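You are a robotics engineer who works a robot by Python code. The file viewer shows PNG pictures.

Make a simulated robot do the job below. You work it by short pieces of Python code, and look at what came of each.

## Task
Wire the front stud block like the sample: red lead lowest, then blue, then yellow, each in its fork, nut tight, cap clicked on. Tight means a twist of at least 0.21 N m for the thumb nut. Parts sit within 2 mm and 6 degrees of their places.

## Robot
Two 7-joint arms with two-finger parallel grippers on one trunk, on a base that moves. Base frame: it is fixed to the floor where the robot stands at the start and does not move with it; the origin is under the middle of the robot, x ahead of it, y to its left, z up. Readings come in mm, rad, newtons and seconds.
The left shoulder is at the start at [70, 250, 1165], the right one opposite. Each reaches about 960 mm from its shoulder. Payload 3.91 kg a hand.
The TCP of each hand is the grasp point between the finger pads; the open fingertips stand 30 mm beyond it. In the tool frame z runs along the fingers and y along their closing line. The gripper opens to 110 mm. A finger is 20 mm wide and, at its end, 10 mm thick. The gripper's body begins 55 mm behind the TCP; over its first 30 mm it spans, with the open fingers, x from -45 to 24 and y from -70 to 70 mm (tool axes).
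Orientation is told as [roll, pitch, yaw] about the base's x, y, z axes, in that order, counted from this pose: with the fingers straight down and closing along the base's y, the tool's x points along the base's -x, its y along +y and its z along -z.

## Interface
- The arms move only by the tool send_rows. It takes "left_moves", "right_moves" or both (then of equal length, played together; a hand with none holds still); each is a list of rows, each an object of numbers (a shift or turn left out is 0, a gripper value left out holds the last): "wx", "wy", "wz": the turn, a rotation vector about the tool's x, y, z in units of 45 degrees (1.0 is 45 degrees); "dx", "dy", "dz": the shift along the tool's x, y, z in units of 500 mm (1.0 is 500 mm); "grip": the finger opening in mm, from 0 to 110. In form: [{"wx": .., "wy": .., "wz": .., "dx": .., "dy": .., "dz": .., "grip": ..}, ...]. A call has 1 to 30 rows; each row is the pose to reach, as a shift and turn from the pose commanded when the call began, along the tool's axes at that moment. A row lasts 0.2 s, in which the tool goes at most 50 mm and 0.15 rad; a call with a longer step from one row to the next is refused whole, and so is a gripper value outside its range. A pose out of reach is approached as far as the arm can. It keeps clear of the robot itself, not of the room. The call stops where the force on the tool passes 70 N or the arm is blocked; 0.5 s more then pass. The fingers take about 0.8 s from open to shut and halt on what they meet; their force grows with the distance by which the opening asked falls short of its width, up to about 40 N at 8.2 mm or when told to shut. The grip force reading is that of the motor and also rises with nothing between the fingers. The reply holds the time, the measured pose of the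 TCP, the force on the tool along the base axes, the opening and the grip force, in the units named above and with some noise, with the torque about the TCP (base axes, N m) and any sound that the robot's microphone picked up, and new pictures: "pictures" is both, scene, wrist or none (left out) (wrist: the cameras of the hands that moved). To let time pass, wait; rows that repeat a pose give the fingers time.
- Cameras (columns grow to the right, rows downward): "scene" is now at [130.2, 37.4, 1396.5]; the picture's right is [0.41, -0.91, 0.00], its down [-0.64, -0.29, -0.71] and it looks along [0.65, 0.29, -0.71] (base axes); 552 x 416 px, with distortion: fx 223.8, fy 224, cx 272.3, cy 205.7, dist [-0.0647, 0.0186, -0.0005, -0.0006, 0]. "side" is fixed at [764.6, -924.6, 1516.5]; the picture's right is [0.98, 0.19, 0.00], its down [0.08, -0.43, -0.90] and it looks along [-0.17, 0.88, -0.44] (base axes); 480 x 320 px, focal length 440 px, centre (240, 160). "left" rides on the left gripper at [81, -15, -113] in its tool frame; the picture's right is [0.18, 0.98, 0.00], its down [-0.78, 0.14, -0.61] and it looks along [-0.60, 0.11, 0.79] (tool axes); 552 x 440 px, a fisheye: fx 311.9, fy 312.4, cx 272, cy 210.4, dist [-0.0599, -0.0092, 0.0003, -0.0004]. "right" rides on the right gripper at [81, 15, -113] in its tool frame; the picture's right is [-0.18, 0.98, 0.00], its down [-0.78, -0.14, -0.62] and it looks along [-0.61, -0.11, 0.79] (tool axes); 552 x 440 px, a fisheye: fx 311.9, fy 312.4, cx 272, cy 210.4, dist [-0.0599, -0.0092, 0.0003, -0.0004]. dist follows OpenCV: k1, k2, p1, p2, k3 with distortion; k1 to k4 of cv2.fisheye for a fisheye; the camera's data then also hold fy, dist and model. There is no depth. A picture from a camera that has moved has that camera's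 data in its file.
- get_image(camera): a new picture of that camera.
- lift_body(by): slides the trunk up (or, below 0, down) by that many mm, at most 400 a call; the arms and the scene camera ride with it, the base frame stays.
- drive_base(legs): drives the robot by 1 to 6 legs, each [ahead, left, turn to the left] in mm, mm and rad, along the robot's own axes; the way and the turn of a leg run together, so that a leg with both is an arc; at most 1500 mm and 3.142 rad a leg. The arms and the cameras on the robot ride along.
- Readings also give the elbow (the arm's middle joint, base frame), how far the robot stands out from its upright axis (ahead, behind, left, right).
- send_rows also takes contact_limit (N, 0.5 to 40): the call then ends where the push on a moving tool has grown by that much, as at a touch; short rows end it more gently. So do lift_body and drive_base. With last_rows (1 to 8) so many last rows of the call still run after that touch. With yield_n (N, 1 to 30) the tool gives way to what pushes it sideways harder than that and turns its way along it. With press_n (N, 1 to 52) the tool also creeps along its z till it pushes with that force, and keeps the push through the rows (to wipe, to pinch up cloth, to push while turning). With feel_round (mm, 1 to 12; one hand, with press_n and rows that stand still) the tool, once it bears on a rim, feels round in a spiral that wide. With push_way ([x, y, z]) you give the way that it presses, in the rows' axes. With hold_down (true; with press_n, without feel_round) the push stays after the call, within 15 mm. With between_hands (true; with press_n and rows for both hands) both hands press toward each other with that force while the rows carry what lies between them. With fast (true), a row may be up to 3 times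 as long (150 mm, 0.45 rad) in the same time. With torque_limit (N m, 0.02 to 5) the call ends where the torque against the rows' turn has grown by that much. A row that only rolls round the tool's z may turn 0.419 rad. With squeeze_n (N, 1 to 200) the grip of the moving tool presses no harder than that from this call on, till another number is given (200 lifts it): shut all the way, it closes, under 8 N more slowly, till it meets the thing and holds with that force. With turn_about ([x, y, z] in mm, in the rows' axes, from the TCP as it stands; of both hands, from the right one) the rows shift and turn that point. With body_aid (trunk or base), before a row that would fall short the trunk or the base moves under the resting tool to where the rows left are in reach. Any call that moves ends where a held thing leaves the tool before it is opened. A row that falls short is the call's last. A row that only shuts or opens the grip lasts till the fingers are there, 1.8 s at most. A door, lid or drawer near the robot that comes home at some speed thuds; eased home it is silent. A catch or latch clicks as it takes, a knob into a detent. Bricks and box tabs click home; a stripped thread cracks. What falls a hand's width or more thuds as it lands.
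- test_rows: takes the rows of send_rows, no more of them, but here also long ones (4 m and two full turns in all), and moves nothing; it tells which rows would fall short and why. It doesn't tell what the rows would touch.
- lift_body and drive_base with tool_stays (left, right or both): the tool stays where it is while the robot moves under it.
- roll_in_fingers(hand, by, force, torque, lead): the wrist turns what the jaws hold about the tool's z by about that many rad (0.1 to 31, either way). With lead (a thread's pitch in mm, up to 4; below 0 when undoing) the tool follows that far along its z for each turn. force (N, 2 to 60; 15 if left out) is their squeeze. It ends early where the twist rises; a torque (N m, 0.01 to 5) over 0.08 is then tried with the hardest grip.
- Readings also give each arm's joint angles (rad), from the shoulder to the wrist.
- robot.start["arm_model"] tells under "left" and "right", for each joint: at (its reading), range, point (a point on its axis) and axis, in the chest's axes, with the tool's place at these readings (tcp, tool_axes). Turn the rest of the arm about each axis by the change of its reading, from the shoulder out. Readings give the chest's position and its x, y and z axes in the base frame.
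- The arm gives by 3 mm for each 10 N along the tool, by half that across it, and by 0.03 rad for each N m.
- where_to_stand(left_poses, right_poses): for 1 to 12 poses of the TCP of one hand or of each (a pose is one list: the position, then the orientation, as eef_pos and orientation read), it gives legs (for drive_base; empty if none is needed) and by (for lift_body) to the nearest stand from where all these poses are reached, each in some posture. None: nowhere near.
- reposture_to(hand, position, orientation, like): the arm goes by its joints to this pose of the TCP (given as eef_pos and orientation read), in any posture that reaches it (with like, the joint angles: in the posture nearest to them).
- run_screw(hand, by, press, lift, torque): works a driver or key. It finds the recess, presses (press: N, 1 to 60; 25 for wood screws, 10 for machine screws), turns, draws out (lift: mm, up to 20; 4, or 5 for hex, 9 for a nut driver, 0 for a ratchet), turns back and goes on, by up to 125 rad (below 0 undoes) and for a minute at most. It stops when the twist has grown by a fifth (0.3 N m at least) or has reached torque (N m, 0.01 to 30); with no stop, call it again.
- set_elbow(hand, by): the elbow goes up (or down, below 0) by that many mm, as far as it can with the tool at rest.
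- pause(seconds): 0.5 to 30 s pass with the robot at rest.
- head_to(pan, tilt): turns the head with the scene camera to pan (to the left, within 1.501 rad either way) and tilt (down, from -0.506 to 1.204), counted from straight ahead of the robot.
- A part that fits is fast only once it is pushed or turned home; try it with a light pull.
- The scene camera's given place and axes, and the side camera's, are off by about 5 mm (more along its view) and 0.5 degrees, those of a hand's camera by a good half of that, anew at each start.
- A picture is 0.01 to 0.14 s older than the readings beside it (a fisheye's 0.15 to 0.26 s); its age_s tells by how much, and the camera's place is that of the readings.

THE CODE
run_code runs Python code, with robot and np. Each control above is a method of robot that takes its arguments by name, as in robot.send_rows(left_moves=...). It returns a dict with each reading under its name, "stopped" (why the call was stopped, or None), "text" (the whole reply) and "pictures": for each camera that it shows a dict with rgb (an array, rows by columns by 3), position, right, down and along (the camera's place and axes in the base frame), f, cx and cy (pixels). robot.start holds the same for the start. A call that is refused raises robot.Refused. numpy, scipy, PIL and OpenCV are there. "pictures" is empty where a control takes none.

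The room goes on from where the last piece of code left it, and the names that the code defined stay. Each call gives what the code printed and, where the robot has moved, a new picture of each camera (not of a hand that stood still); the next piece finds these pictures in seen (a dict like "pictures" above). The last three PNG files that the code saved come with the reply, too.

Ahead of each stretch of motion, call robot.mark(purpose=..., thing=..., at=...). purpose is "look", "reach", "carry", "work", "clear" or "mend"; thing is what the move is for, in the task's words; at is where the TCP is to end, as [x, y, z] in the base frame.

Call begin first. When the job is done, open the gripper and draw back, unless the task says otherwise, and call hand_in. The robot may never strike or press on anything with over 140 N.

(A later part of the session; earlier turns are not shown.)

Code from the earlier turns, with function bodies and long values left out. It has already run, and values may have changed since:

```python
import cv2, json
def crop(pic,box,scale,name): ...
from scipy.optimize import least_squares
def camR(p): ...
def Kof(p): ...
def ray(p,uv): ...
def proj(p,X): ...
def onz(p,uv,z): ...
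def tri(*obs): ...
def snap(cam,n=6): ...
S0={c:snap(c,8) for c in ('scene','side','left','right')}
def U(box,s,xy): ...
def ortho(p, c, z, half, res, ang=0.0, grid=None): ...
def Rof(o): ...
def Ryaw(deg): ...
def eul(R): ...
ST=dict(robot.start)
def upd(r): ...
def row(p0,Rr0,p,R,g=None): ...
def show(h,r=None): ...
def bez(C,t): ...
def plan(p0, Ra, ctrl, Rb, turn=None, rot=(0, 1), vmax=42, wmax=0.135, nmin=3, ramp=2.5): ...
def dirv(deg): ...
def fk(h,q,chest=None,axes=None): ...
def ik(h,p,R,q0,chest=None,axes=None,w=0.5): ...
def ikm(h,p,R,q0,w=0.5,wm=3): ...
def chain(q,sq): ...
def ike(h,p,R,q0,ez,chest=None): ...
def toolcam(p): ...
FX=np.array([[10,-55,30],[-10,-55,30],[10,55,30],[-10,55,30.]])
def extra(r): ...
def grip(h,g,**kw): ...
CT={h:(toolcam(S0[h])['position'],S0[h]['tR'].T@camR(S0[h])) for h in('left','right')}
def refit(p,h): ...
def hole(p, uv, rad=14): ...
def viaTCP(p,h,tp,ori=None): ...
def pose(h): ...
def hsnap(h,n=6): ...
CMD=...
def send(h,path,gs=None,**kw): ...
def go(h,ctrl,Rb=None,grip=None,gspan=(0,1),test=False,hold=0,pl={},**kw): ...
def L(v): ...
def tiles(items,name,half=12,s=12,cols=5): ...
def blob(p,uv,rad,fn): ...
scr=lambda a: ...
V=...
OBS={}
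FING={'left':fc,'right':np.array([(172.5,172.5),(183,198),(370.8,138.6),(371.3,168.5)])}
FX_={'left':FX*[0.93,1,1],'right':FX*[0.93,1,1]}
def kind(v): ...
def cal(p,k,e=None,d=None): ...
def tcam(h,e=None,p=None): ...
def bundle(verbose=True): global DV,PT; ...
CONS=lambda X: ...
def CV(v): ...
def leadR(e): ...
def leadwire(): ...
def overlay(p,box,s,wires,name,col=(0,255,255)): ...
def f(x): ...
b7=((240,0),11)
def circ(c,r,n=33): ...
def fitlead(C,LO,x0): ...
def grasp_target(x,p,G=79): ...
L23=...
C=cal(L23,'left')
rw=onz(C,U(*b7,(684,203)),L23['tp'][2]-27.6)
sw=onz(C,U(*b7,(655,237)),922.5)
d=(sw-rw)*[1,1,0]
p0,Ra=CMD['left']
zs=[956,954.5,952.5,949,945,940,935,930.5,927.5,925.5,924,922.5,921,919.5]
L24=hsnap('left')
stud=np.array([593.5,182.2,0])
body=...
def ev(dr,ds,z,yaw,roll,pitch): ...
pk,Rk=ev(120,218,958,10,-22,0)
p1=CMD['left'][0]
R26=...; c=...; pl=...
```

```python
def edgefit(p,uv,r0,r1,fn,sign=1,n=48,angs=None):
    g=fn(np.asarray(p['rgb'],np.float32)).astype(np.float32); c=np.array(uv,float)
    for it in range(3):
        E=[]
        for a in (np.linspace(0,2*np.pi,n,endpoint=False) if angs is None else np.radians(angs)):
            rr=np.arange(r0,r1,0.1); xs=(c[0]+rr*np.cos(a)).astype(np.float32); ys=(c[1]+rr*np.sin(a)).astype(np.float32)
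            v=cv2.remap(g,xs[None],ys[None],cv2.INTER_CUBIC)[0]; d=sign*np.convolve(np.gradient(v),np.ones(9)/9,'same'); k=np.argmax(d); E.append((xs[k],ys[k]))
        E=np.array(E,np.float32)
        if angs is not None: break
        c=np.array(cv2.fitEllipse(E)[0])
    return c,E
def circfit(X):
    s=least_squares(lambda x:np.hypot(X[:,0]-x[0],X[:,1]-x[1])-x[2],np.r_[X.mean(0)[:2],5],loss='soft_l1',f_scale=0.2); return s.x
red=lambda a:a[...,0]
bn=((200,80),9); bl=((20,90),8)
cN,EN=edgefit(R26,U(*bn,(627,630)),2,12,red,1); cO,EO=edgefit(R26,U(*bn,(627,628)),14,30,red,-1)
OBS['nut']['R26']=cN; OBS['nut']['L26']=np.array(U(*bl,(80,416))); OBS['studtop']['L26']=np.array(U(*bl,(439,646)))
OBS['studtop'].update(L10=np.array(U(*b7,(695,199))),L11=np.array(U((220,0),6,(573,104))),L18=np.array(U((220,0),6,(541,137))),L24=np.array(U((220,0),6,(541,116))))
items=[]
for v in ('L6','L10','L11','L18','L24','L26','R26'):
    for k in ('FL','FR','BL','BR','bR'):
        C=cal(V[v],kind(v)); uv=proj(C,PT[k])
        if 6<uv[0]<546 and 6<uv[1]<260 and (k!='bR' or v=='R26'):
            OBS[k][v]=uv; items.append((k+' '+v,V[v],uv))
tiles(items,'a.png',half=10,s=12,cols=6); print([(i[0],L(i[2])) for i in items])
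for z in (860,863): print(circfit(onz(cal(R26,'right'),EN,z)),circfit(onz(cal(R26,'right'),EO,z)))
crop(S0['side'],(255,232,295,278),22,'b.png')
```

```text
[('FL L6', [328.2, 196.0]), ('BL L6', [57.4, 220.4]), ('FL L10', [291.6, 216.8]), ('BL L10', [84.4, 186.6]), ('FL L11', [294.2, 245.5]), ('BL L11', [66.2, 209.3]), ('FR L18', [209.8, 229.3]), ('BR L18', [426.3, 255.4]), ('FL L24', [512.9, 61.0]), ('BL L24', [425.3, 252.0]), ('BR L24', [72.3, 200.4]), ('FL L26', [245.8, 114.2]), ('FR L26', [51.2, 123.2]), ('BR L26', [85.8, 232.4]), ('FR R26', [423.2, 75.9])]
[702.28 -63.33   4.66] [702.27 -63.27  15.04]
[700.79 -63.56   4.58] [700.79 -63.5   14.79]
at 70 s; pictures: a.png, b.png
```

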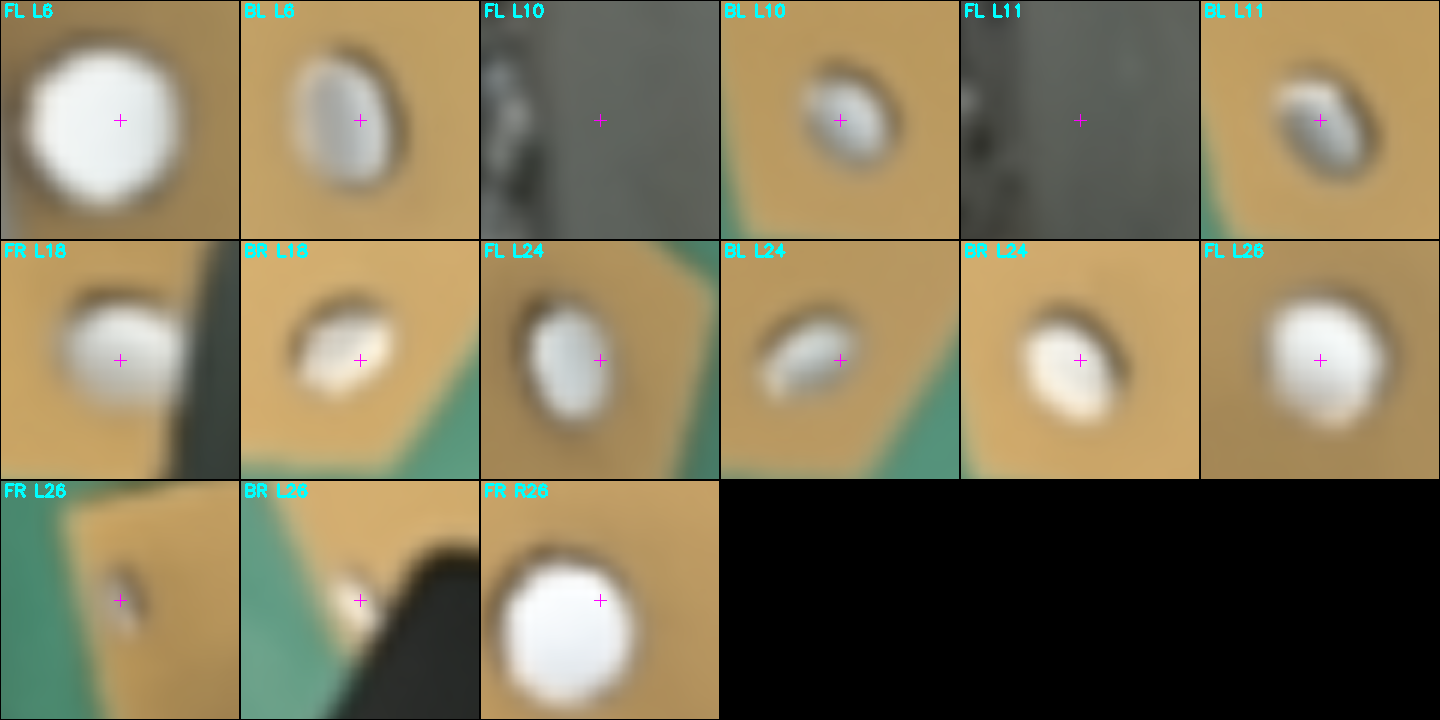

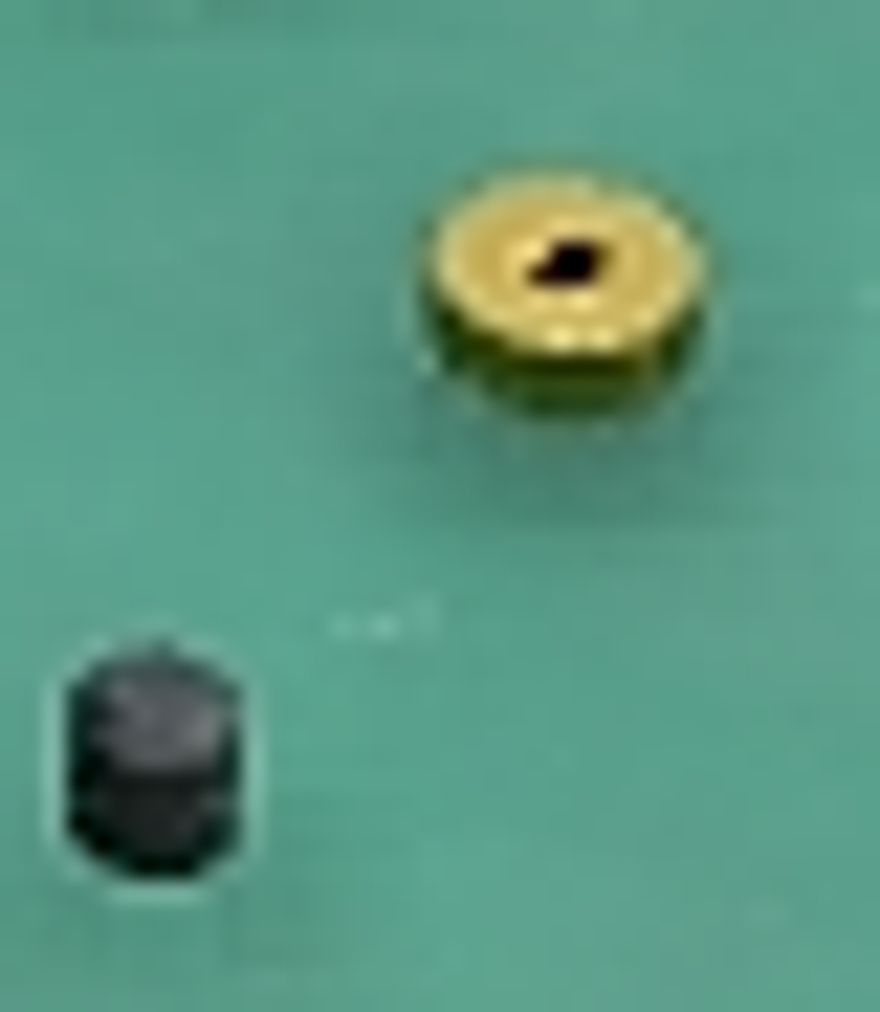

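```python
picks=[(102,127),(342,122),None,(845,121),None,(1320,125),(122,353),(346,354),(570,363),(809,360),(1068,371),(1324,362),(121,604),(358,604),(568,632)]
for i,((lab,p,uv),xy) in enumerate(zip(items,picks)):
    k,v=lab.split()
    if xy is None: del OBS[k][v]; continue
    OBS[k][v]=uv+(np.array(xy)-[240*(i%6)+120,240*(i//6)+120])/12
# right finger tips at 47 mm opening as further reference
g=23.7
FX_['right']=np.vstack([FX*[0.93,1,1],[[9.3,-g,30],[9.3,g,30],[-9.3,-g,30]]]); FING['right']=np.vstack([FING['right'][:4],[U(*bn,(213,730)),U(*bn,(1022,589)),U(*bn,(293,985))]])
OBS['cap']={'sd0':np.array(U((255,232),22,(157,712))),'R0':np.array(U((190,220),14,(260,310))),'R26':np.array([141.5,88.5])}
SIG=[0.9,1.2]; bundle()
C=CV('R26'); print(circfit(onz(C,EN,PT['nut'][2])),circfit(onz(C,EO,PT['nut'][2])))
nz=PT['nut']
overlay(C,(200,80,340,210),8,[circ(nz-[0,0,k],15) for k in(0,8,14)],'a.png')
overlay(CV('sd0'),(255,232,295,278),22,[circ(nz-[0,0,k],15) for k in(0,8,14)]+[circ(PT['cap']-[0,0,k],9) for k in(0,16)],'b.png')
st=PT['studtop']; s0=st*[1,1,0]
Ws=[circ(s0+[0,0,z],3.8) for z in(st[2],910,900)]
for a_,z in((114.45,890.5),(-65.55,894),(24.45,897.5)): Ws+=[s0+[0,0,z]+w@leadR([0,0,a_]).T for w in leadwire()[1:4]+leadwire()[-1:]]
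overlay(CV('L26'),(25,120,145,220),11,Ws,'c.png')
```

```text
sc0 {'FL': 0.2, 'FR': 0.2, 'BL': 0.1, 'BR': 0.2, 'redring': 0.0, 'yelring': 0.1, 'grnring': 0.5, 'nut': 0.2, 'sFL': 0.3, 'bL': 0.3, 'bR': 0.2} 
sd0 {'FL': 0.3, 'FR': 0.2, 'BL': 0.2, 'BR': 0.2, 'redring': 0.3, 'yelring': 0.1, 'grnring': 0.4, 'nut': 0.2, 'studtop': 0.2, 'sFL': 0.2, 'cap': 0.4} 
L0 {'FL': 0.3, 'FR': 0.4, 'BL': 0.2, 'redring': 0.1, 'yelring': 0.1, 'grnring': 0.2, 'nut': 0.2, 'studtop': 0.2, 'bL': 0.2} [-0.2  -0.4  -0.11 -0.27  0.23 -0.6 ]
R0 {'FL': 0.3, 'FR': 0.2, 'BL': 0.1, 'redring': 0.0, 'yelring': 0.3, 'grnring': 0.1, 'nut': 0.1, 'studtop': 0.8, 'bR': 0.1, 'cap': 0.4} [ 0.26  0.71  1.35  0.32 -0.57  0.19]
L1 {'redring': 0.3, 'yelring': 0.1, 'yb0': 0.1, 'yb1': 0.3, 'yb2': 0.1, 'yb3': 0.1} [ 0.79  0.73 -1.2  -0.1  -0.11 -0.65]
L2 {'redring': 0.3, 'yb0': 0.1, 'yb1': 0.3, 'yb2': 0.1, 'yb3': 0.1} [-0.7  -0.58  0.75  0.06  0.05  0.95]
L4 {'BL': 0.2, 'sFL': 0.1, 'bL': 0.1} [ 0.93 -0.34 -0.11 -0.03 -0.26  0.04]
R4 {'FL': 0.1} [-0.27 -0.2  -0.25 -0.24  0.23  0.07]
L6 {'FL': 0.1, 'BL': 0.1} [-0.43 -0.37 -0.82 -0.09  0.14  0.24]
L10 {'BL': 0.1, 'studtop': 0.1} [ 0.85 -0.85  0.53  0.1  -0.22 -0.18]
L11 {'BL': 0.1, 'studtop': 0.1} [ 0.98 -0.76 -0.25  0.02  0.14  0.41]
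L18 {'FR': 0.3, 'BR': 0.2, 'studtop': 0.2} [-0.09  0.49  0.98 -0.04 -0.76  0.76]
L24 {'FL': 0.1, 'BL': 0.1, 'BR': 0.1, 'studtop': 0.0} [-0.75  0.9   0.16  0.46  0.4  -0.38]
R26 {'FR': 0.1, 'nut': 0.1, 'cap': 0.2} [-1.78  1.04 -0.83  0.25  0.12 -0.37]
L26 {'FL': 0.1, 'FR': 0.5, 'BR': 0.1, 'nut': 0.5, 'studtop': 0.3} [ 0.18 -0.03 -0.17 -0.41  0.08 -0.05]
left fingers [ 0.65  0.32  0.44  0.2  -0.81  0.49 -0.49  0.3 ]
right fingers [ 0.14  0.07 -0.82 -0.42 -0.05  0.38 -0.2  -0.52  0.36 -0.1  -0.52  0.89  0.07 -0.01]
left [-0.52  0.5   0.42 -3.04  1.35 -6.61]
right [ 2.92 -1.16 -0.07 -2.61 -2.25  3.72]
scene [-2.07 -0.72  3.22 -1.07 11.27  0.38]
side [ 0.41 -9.49  0.31 -2.08 -3.39  1.47]
{'FL': [498.3, 314.1, 857.3], 'FR': [630.7, 22.8, 857.3], 'BL': [673.1, 393.4, 857.4], 'BR': [806.6, 102.2, 857.3], 'redring': [464.1, 386.0, 851.5], 'yelring': [561.2, 578.2, 851.5], 'grnring': [651.1, 624.8, 851.8], 'nut': [699.0, -62.5, 862.1], 'studtop': [593.6, 181.7, 923.2], 'sFL': [789.6, 446.9, 857.4], 'bL': [581.9, 208.6, 864.4], 'bR': [606.2, 155.7, 864.3], 'yb0': [418.6, 498.2, 863.0], 'yb1': [445.3, 516.1, 863.0], 'yb2': [428.1, 482.2, 848.7], 'yb3': [455.1, 499.0, 848.6], 'cap': [666.8, -146.3, 862.2]}
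[699.03 -62.46   4.58] [699.02 -62.4   14.79]
at 70 s; pictures: a.png, b.png, c.png
```

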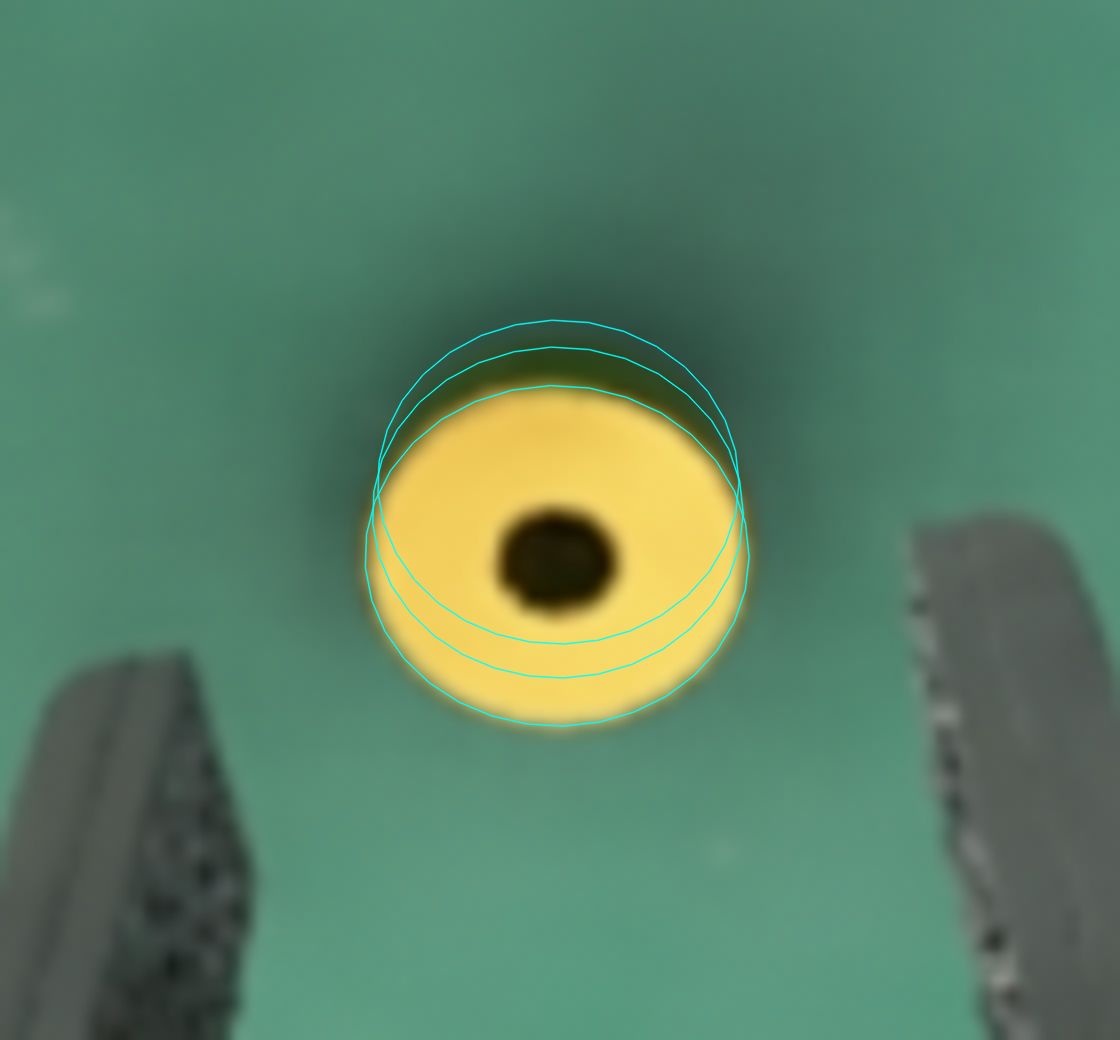

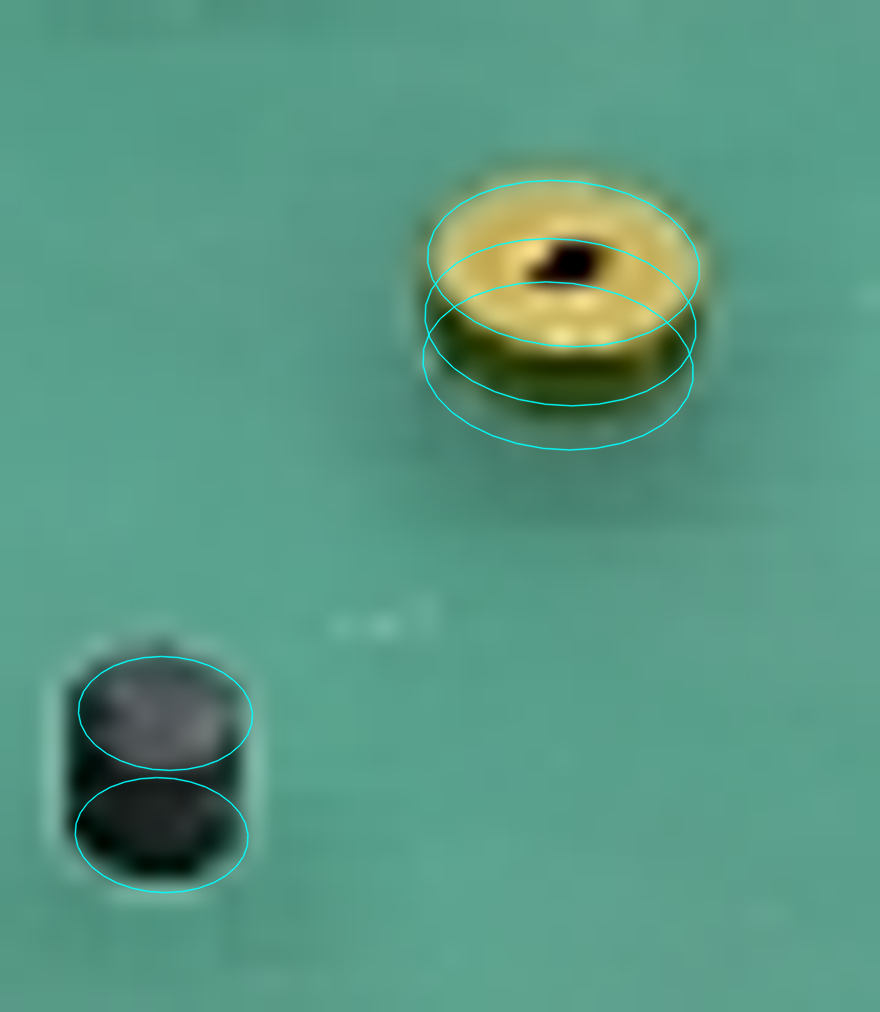

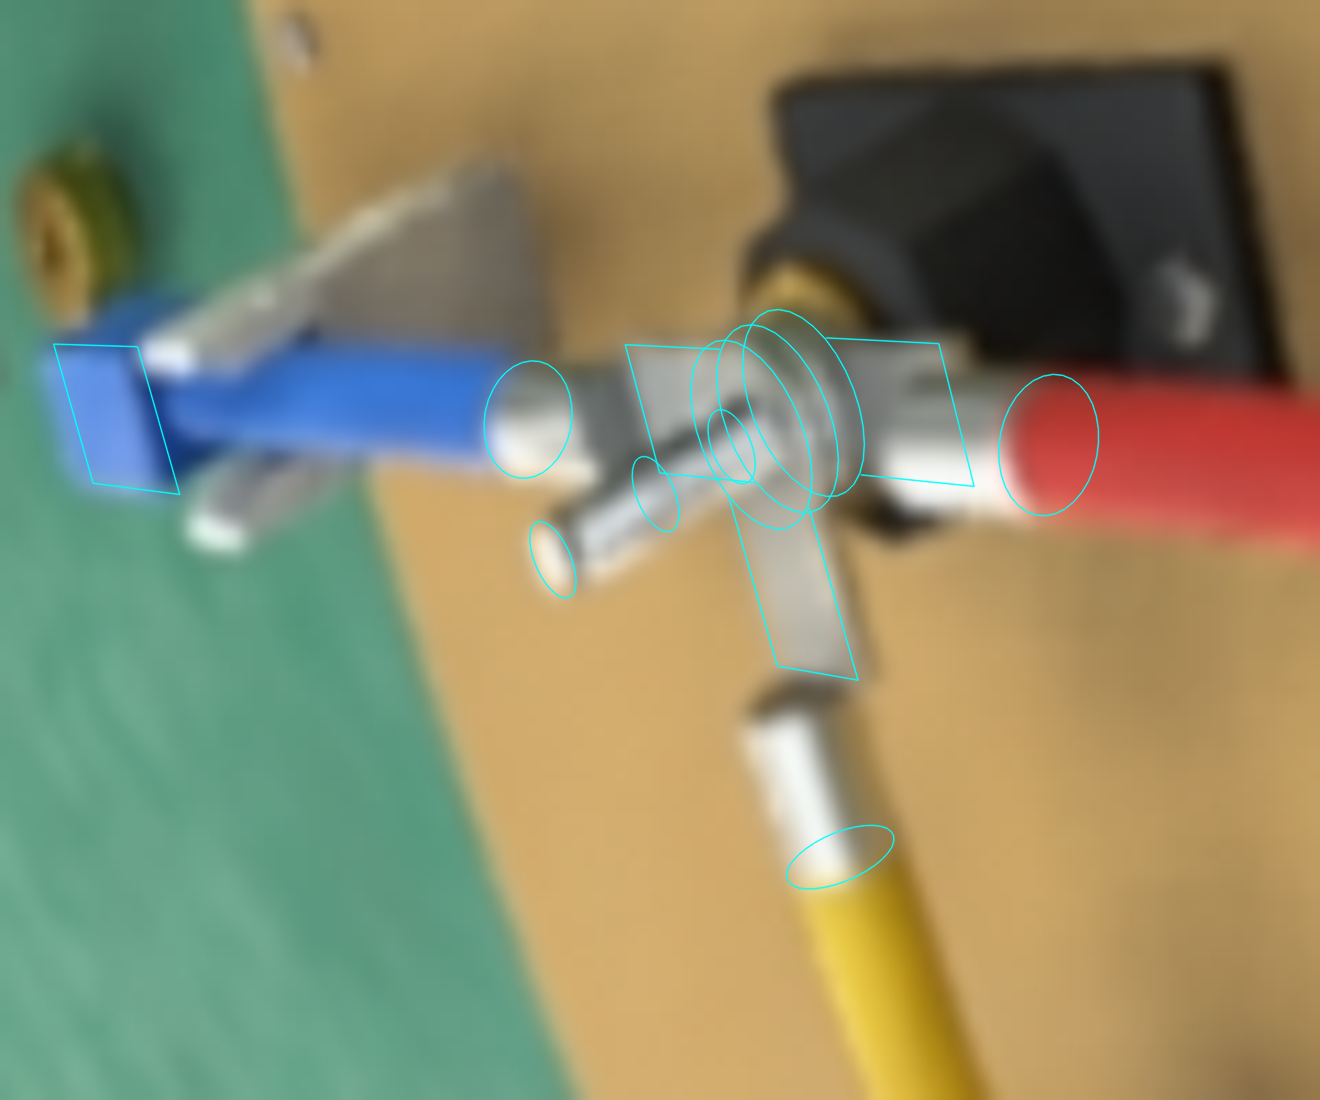

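```python
p0,Ra=CMD['right']
go('right',[p0+[3.5,-0.45,-10],p0+[4.1,-0.45,-30]],pl=dict(vmax=15,ramp=2),hold=1)
R27=hsnap('right'); V['R27']=R27
uv=proj(cal(R27,'right'),PT['nut']); cN2,EN2=edgefit(R27,uv,2,14,red,1); cO2,EO2=edgefit(R27,cN2,16,34,red,-1)
TR=tcam('right')
for z in (28,30,32): print(z,circfit(onz(TR,EN2,z)),circfit(onz(TR,EO2,z)),'| before',circfit(onz(TR,EO,z+30)))
crop(R27,(195,105,335,235),9,'a.png'); print(R27['tR'].T@(R27['raw']-R27['tp']),CT['right'][0],TR['position'])
```

```text
6 rows right t 71.2 pos [701.0, -61.9, 892.7] ori [-0.06  0.4  20.17] F [-0.4, 0.1, 0.1] T [0.01, -0.05, -0.03] gap 46.9 gf 0.2 stop None
   q [1.635, 0.253, -1.92, 1.197, -1.386, 1.29, -2.585] elbow [461.9, -330.8, 1187.8]
   extra {"right joints allow a turn about the tool's z of": [5.76, -0.349]}
   meas-cmd [-0.49  0.38  0.7 ]
28 [1.56 0.66 4.42] [ 1.62  0.88 14.4 ] | before [-3.03 -1.48 14.63]
30 [0.41 0.45 4.49] [ 0.48  0.67 14.61] | before [-4.03 -1.68 14.8 ]
32 [-0.73  0.24  4.55] [-0.66  0.47 14.81] | before [-5.02 -1.87 14.97]
[  81.11   15.19 -114.15] [  79.73   16.5  -114.04] [  82.65   15.34 -114.11]
at 71 s; pictures: scene, right, side, a.png
```

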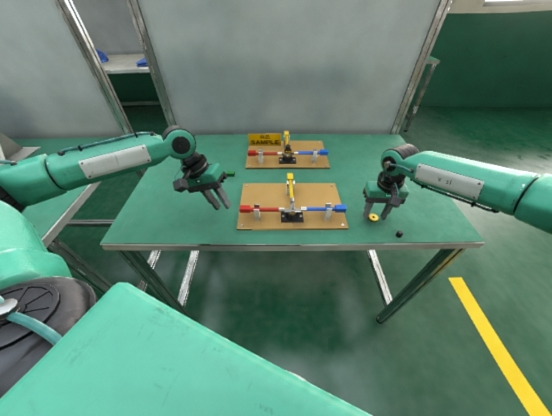

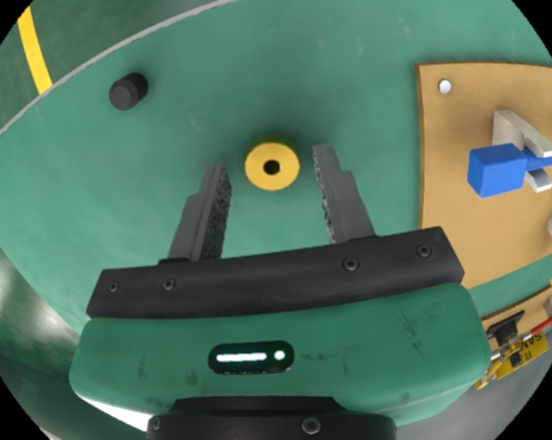

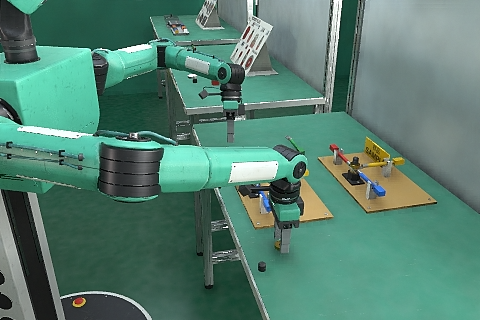

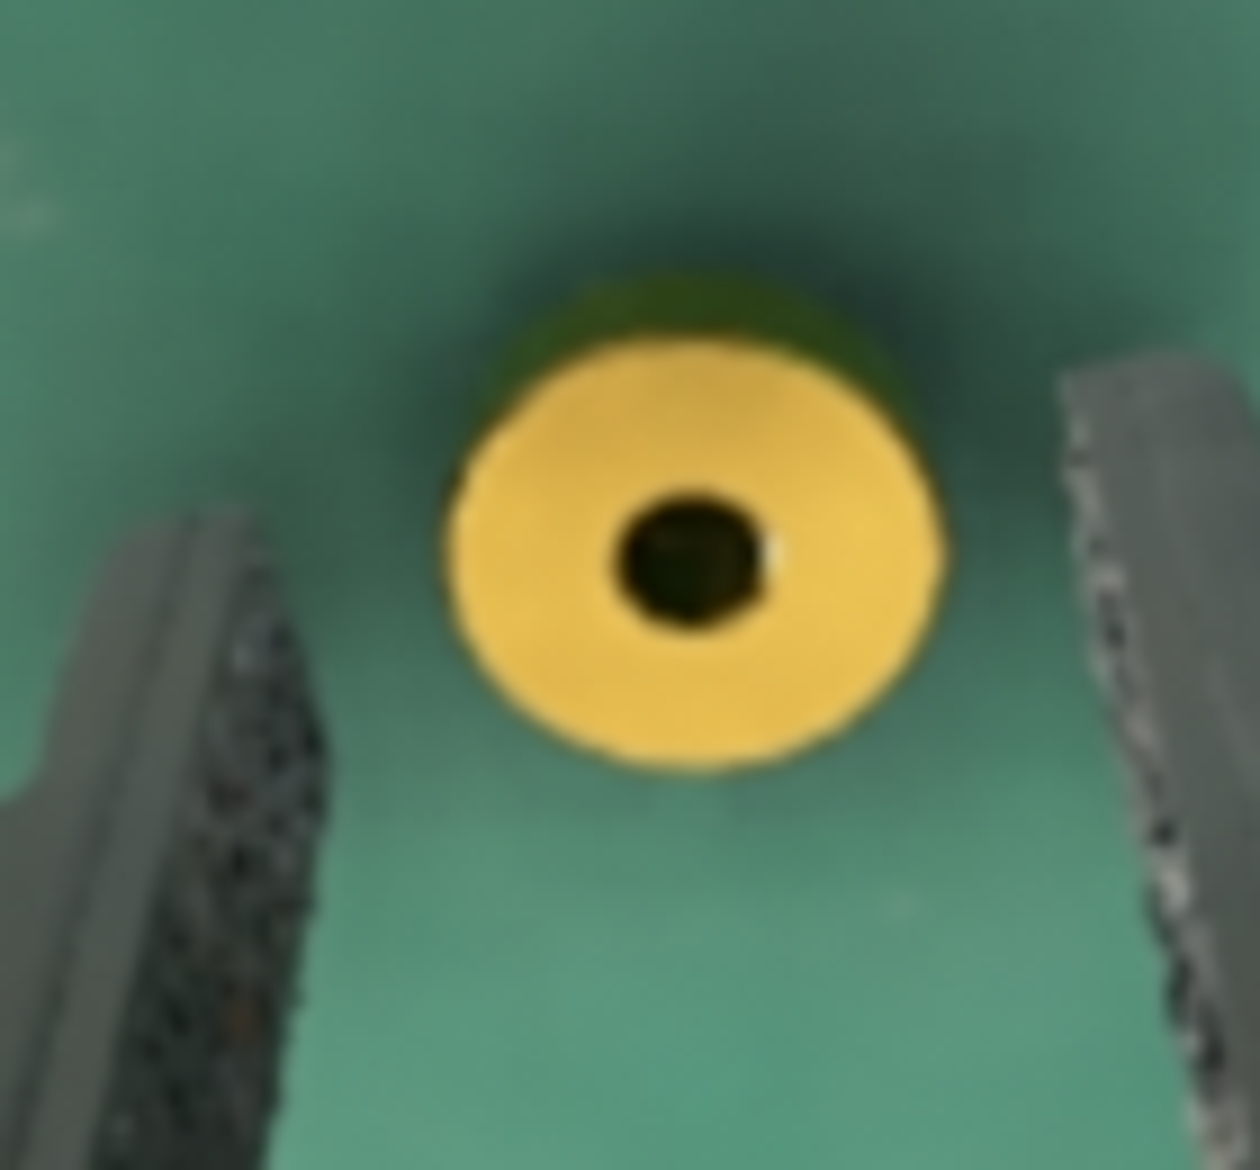

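```python
p0,Ra=CMD['right']; p1=p0+Ra@np.array([-0.3,0.5,0])
r=send('right',[(np.array([p1[0],p1[1],z]),Ra) for z in (888,884,881,879.5,878.2,877,876,875,874)],contact_limit=2.5)
R28=hsnap('right'); V['R28']=R28
uv=proj(cal(R28,'right'),PT['nut']); cN3,EN3=edgefit(R28,uv,2,15,red,1); cO3,EO3=edgefit(R28,cN3,18,37,red,-1)
for z in (14,16,18): print(z,circfit(onz(TR,EN3,z)),circfit(onz(TR,EO3,z)))
cc=circfit(onz(TR,EO3,16)); T=dict(TR); T['rgb']=R28['rgb']
overlay(T,(195,105,335,235),9,[circ([cc[0],cc[1],z],15) for z in (16,24)]+[[[-10,s*23.5,30],[10,s*23.5,30],[10,s*23.5,0]] for s in(-1,1)],'a.png'); crop(snap('side'),(265,225,300,260),24,'b.png')
```

```text
9 rows right t 73.0 pos [701.2, -61.1, 879.1] ori [-0.06  0.4  20.17] F [-0.3, -0.4, 0.1] T [0.0, 0.02, -0.04] gap 46.9 gf 0.1 stop stopped in row 6 (right hand): the force on the tool changed by as much as was asked; the commanded pose now lies on the row's line, as far along as the tool got
   q [1.616, 0.248, -1.923, 1.187, -1.395, 1.276, -2.587] elbow [464.0, -330.0, 1178.1]
   extra {"right joints allow a turn about the tool's z of": [5.76, -0.349], 'stopped in row 6 (right hand)': "the force on the tool changed by as much as was asked; the commanded pose now lies on the row's line, as far along as the tool got"}
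   meas-cmd [0. 0. 0.]
14 [ 2.87 -0.24  4.47] [ 3.06 -0.29 14.35]
16 [ 1.62 -0.48  4.54] [ 1.82 -0.54 14.57]
18 [ 0.38 -0.73  4.61] [ 0.58 -0.78 14.8 ]
at 73 s; pictures: scene, right, side, a.png, b.png
```

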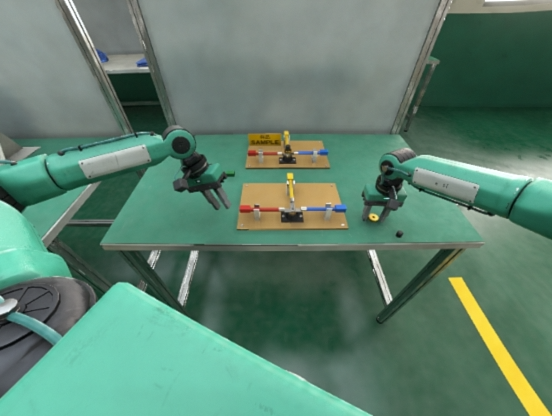

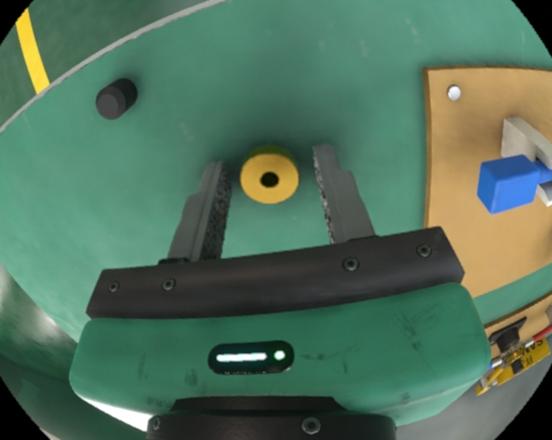

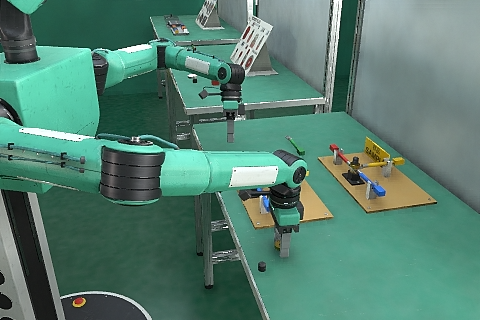

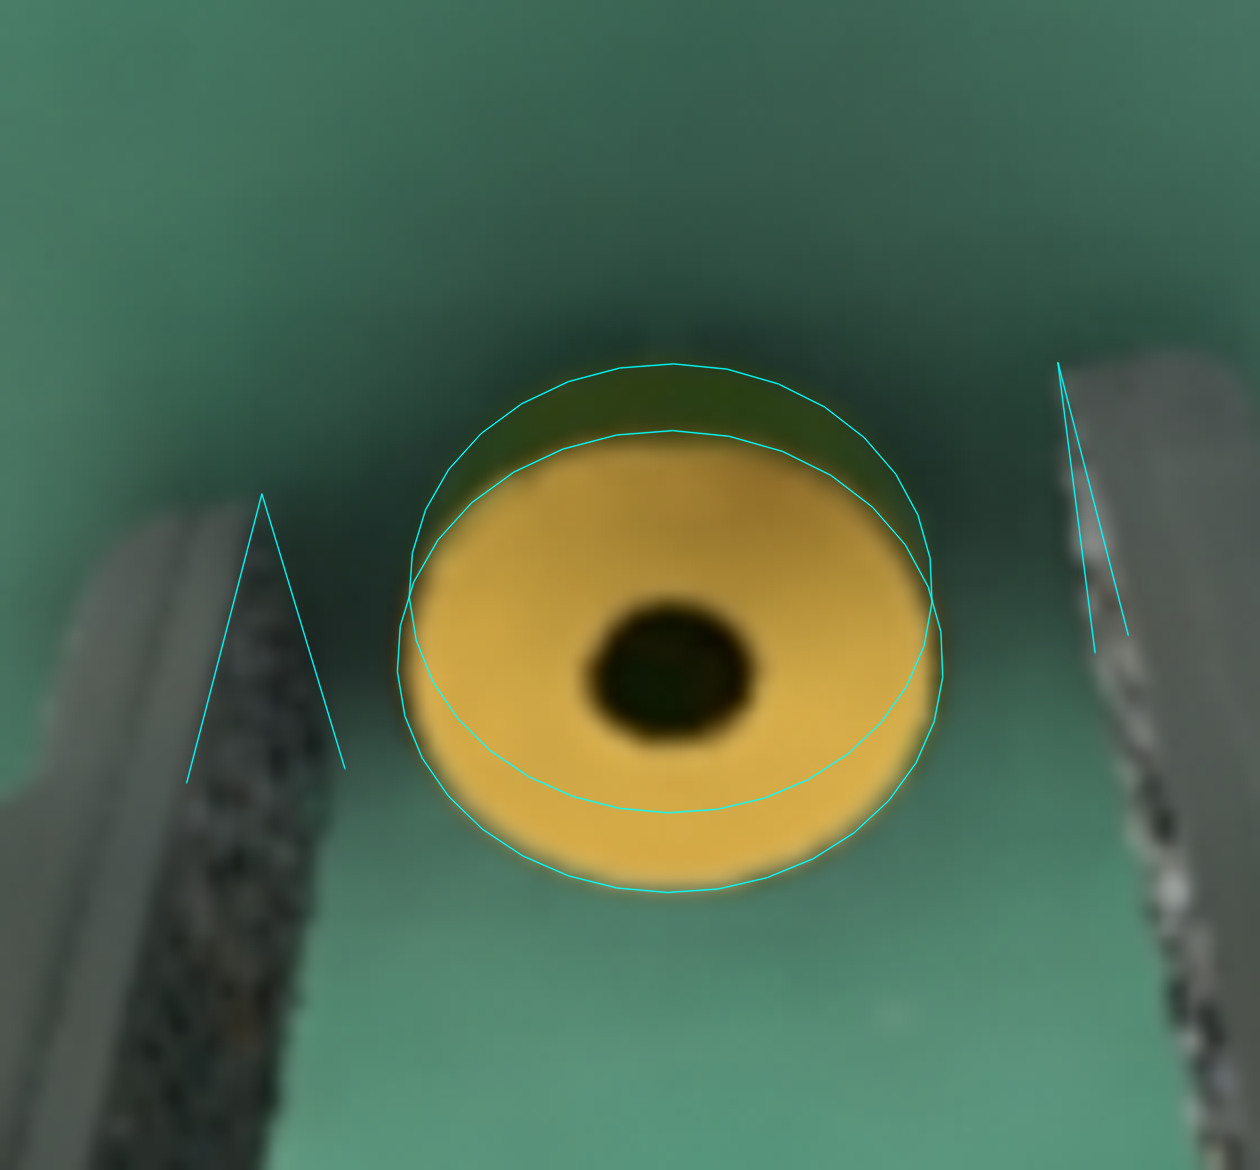

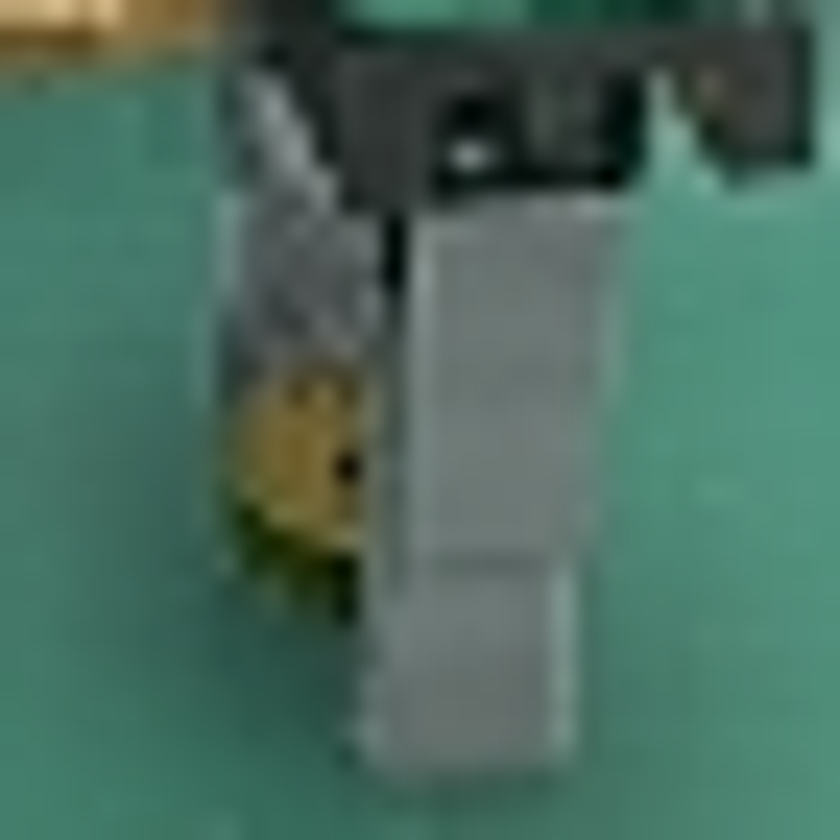

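```python
CMD['right']=(np.array([p1[0],p1[1],878.6]),Ra)
p2=CMD['right'][0]+Ra@np.array([0.7,-0.6,-1.5])
r=send('right',[(p2,Ra),(p2,Ra)],[38,0],squeeze_n=25)
R29=hsnap('right'); V['R29']=R29
cN4,EN4=edgefit(R29,cN3,2,15,red,1); cO4,EO4=edgefit(R29,cN4,18,37,red,-1)
for z in (17,19,21): print(z,circfit(onz(TR,EN4,z)),circfit(onz(TR,EO4,z)))
stud=PT['studtop']*[1,1,0]
tg=stud+[0.8,0,962]; YN=50
c=[[p2[0],p2[1],1000],[650,50,985],[tg[0]+4,tg[1]-10,995],tg]; pl=dict(vmax=32,wmax=0.1,rot=(0.2,0.95),ramp=3)
for p,R in plan(*CMD['right'],c,Ryaw(YN),**pl): print(p,np.degrees(eul(R)[2]).round(0))
if 25<ST['right_finger_gap']<32 and go('right',c,Ryaw(YN),test=1,pl=pl):
    robot.mark(purpose='carry',thing='thumb nut',at=L([tg[0],tg[1],945]))
    go('right',c,Ryaw(YN),pl=pl,hold=1)
    R30=hsnap('right'); V['R30']=R30; L30=hsnap('left'); V['L30']=L30; SD30=snap('side')
    crop(R30,(200,95,340,225),9,'a.png'); crop(L30,(25,120,145,220),11,'b.png'); crop(SD30,(235,150,275,200),20,'c.png')
```

```text
2 rows right t 74.4 pos [700.2, -62.1, 882.3] ori [-0.17  0.23 20.05] F [0.4, 1.9, 0.6] T [0.05, 0.03, 0.01] gap 27.2 gf 22.9 stop None
   q [1.62, 0.25, -1.923, 1.194, -1.396, 1.276, -2.581] elbow [460.5, -328.3, 1179.9]
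   extra {"right joints allow a turn about the tool's z of": [5.76, -0.349]}
   meas-cmd [-0.95  0.41  2.2 ]
17 [ 0.55 -0.12  4.39] [ 0.8  -0.13 14.55]
19 [-0.71 -0.35  4.46] [-0.45 -0.37 14.77]
21 [-1.96 -0.59  4.52] [-1.69 -0.6  15.  ]
[701.11 -62.44 885.1 ] 20.0
[700.55 -61.19 900.02] 20.0
[697.69 -54.87 923.95] 20.0
[690.58 -39.05 948.19] 20.0
[680.47 -16.41 964.86] 21.0
[669.05   9.33 975.07] 24.0
[657.2   36.21 981.02] 28.0
[645.22  63.52 984.12] 32.0
[633.24  91.   985.1 ] 37.0
[621.33 118.5  984.17] 42.0
[609.56 145.88 980.86] 46.0
[600.1  168.08 974.55] 49.0
[595.3  179.49 966.35] 50.0
[594.39 181.71 962.  ] 50.0
14 rows
every row is in reach
15 rows right t 77.6 pos [592.3, 182.9, 962.6] ori [-0.06  0.   50.13] F [-0.3, -0.2, -0.3] T [0.02, 0.02, 0.01] gap 27.2 gf 24.1 stop None
   q [1.695, -0.171, -1.791, 1.122, -1.36, 1.407, -2.754] elbow [458.0, -164.0, 1210.3]
   extra {"right joints allow a turn about the tool's z of": [5.76, -0.175]}
   meas-cmd [-2.09  1.19  0.6 ]
at 78 s; pictures: scene, right, side, a.png, b.png, c.png
```

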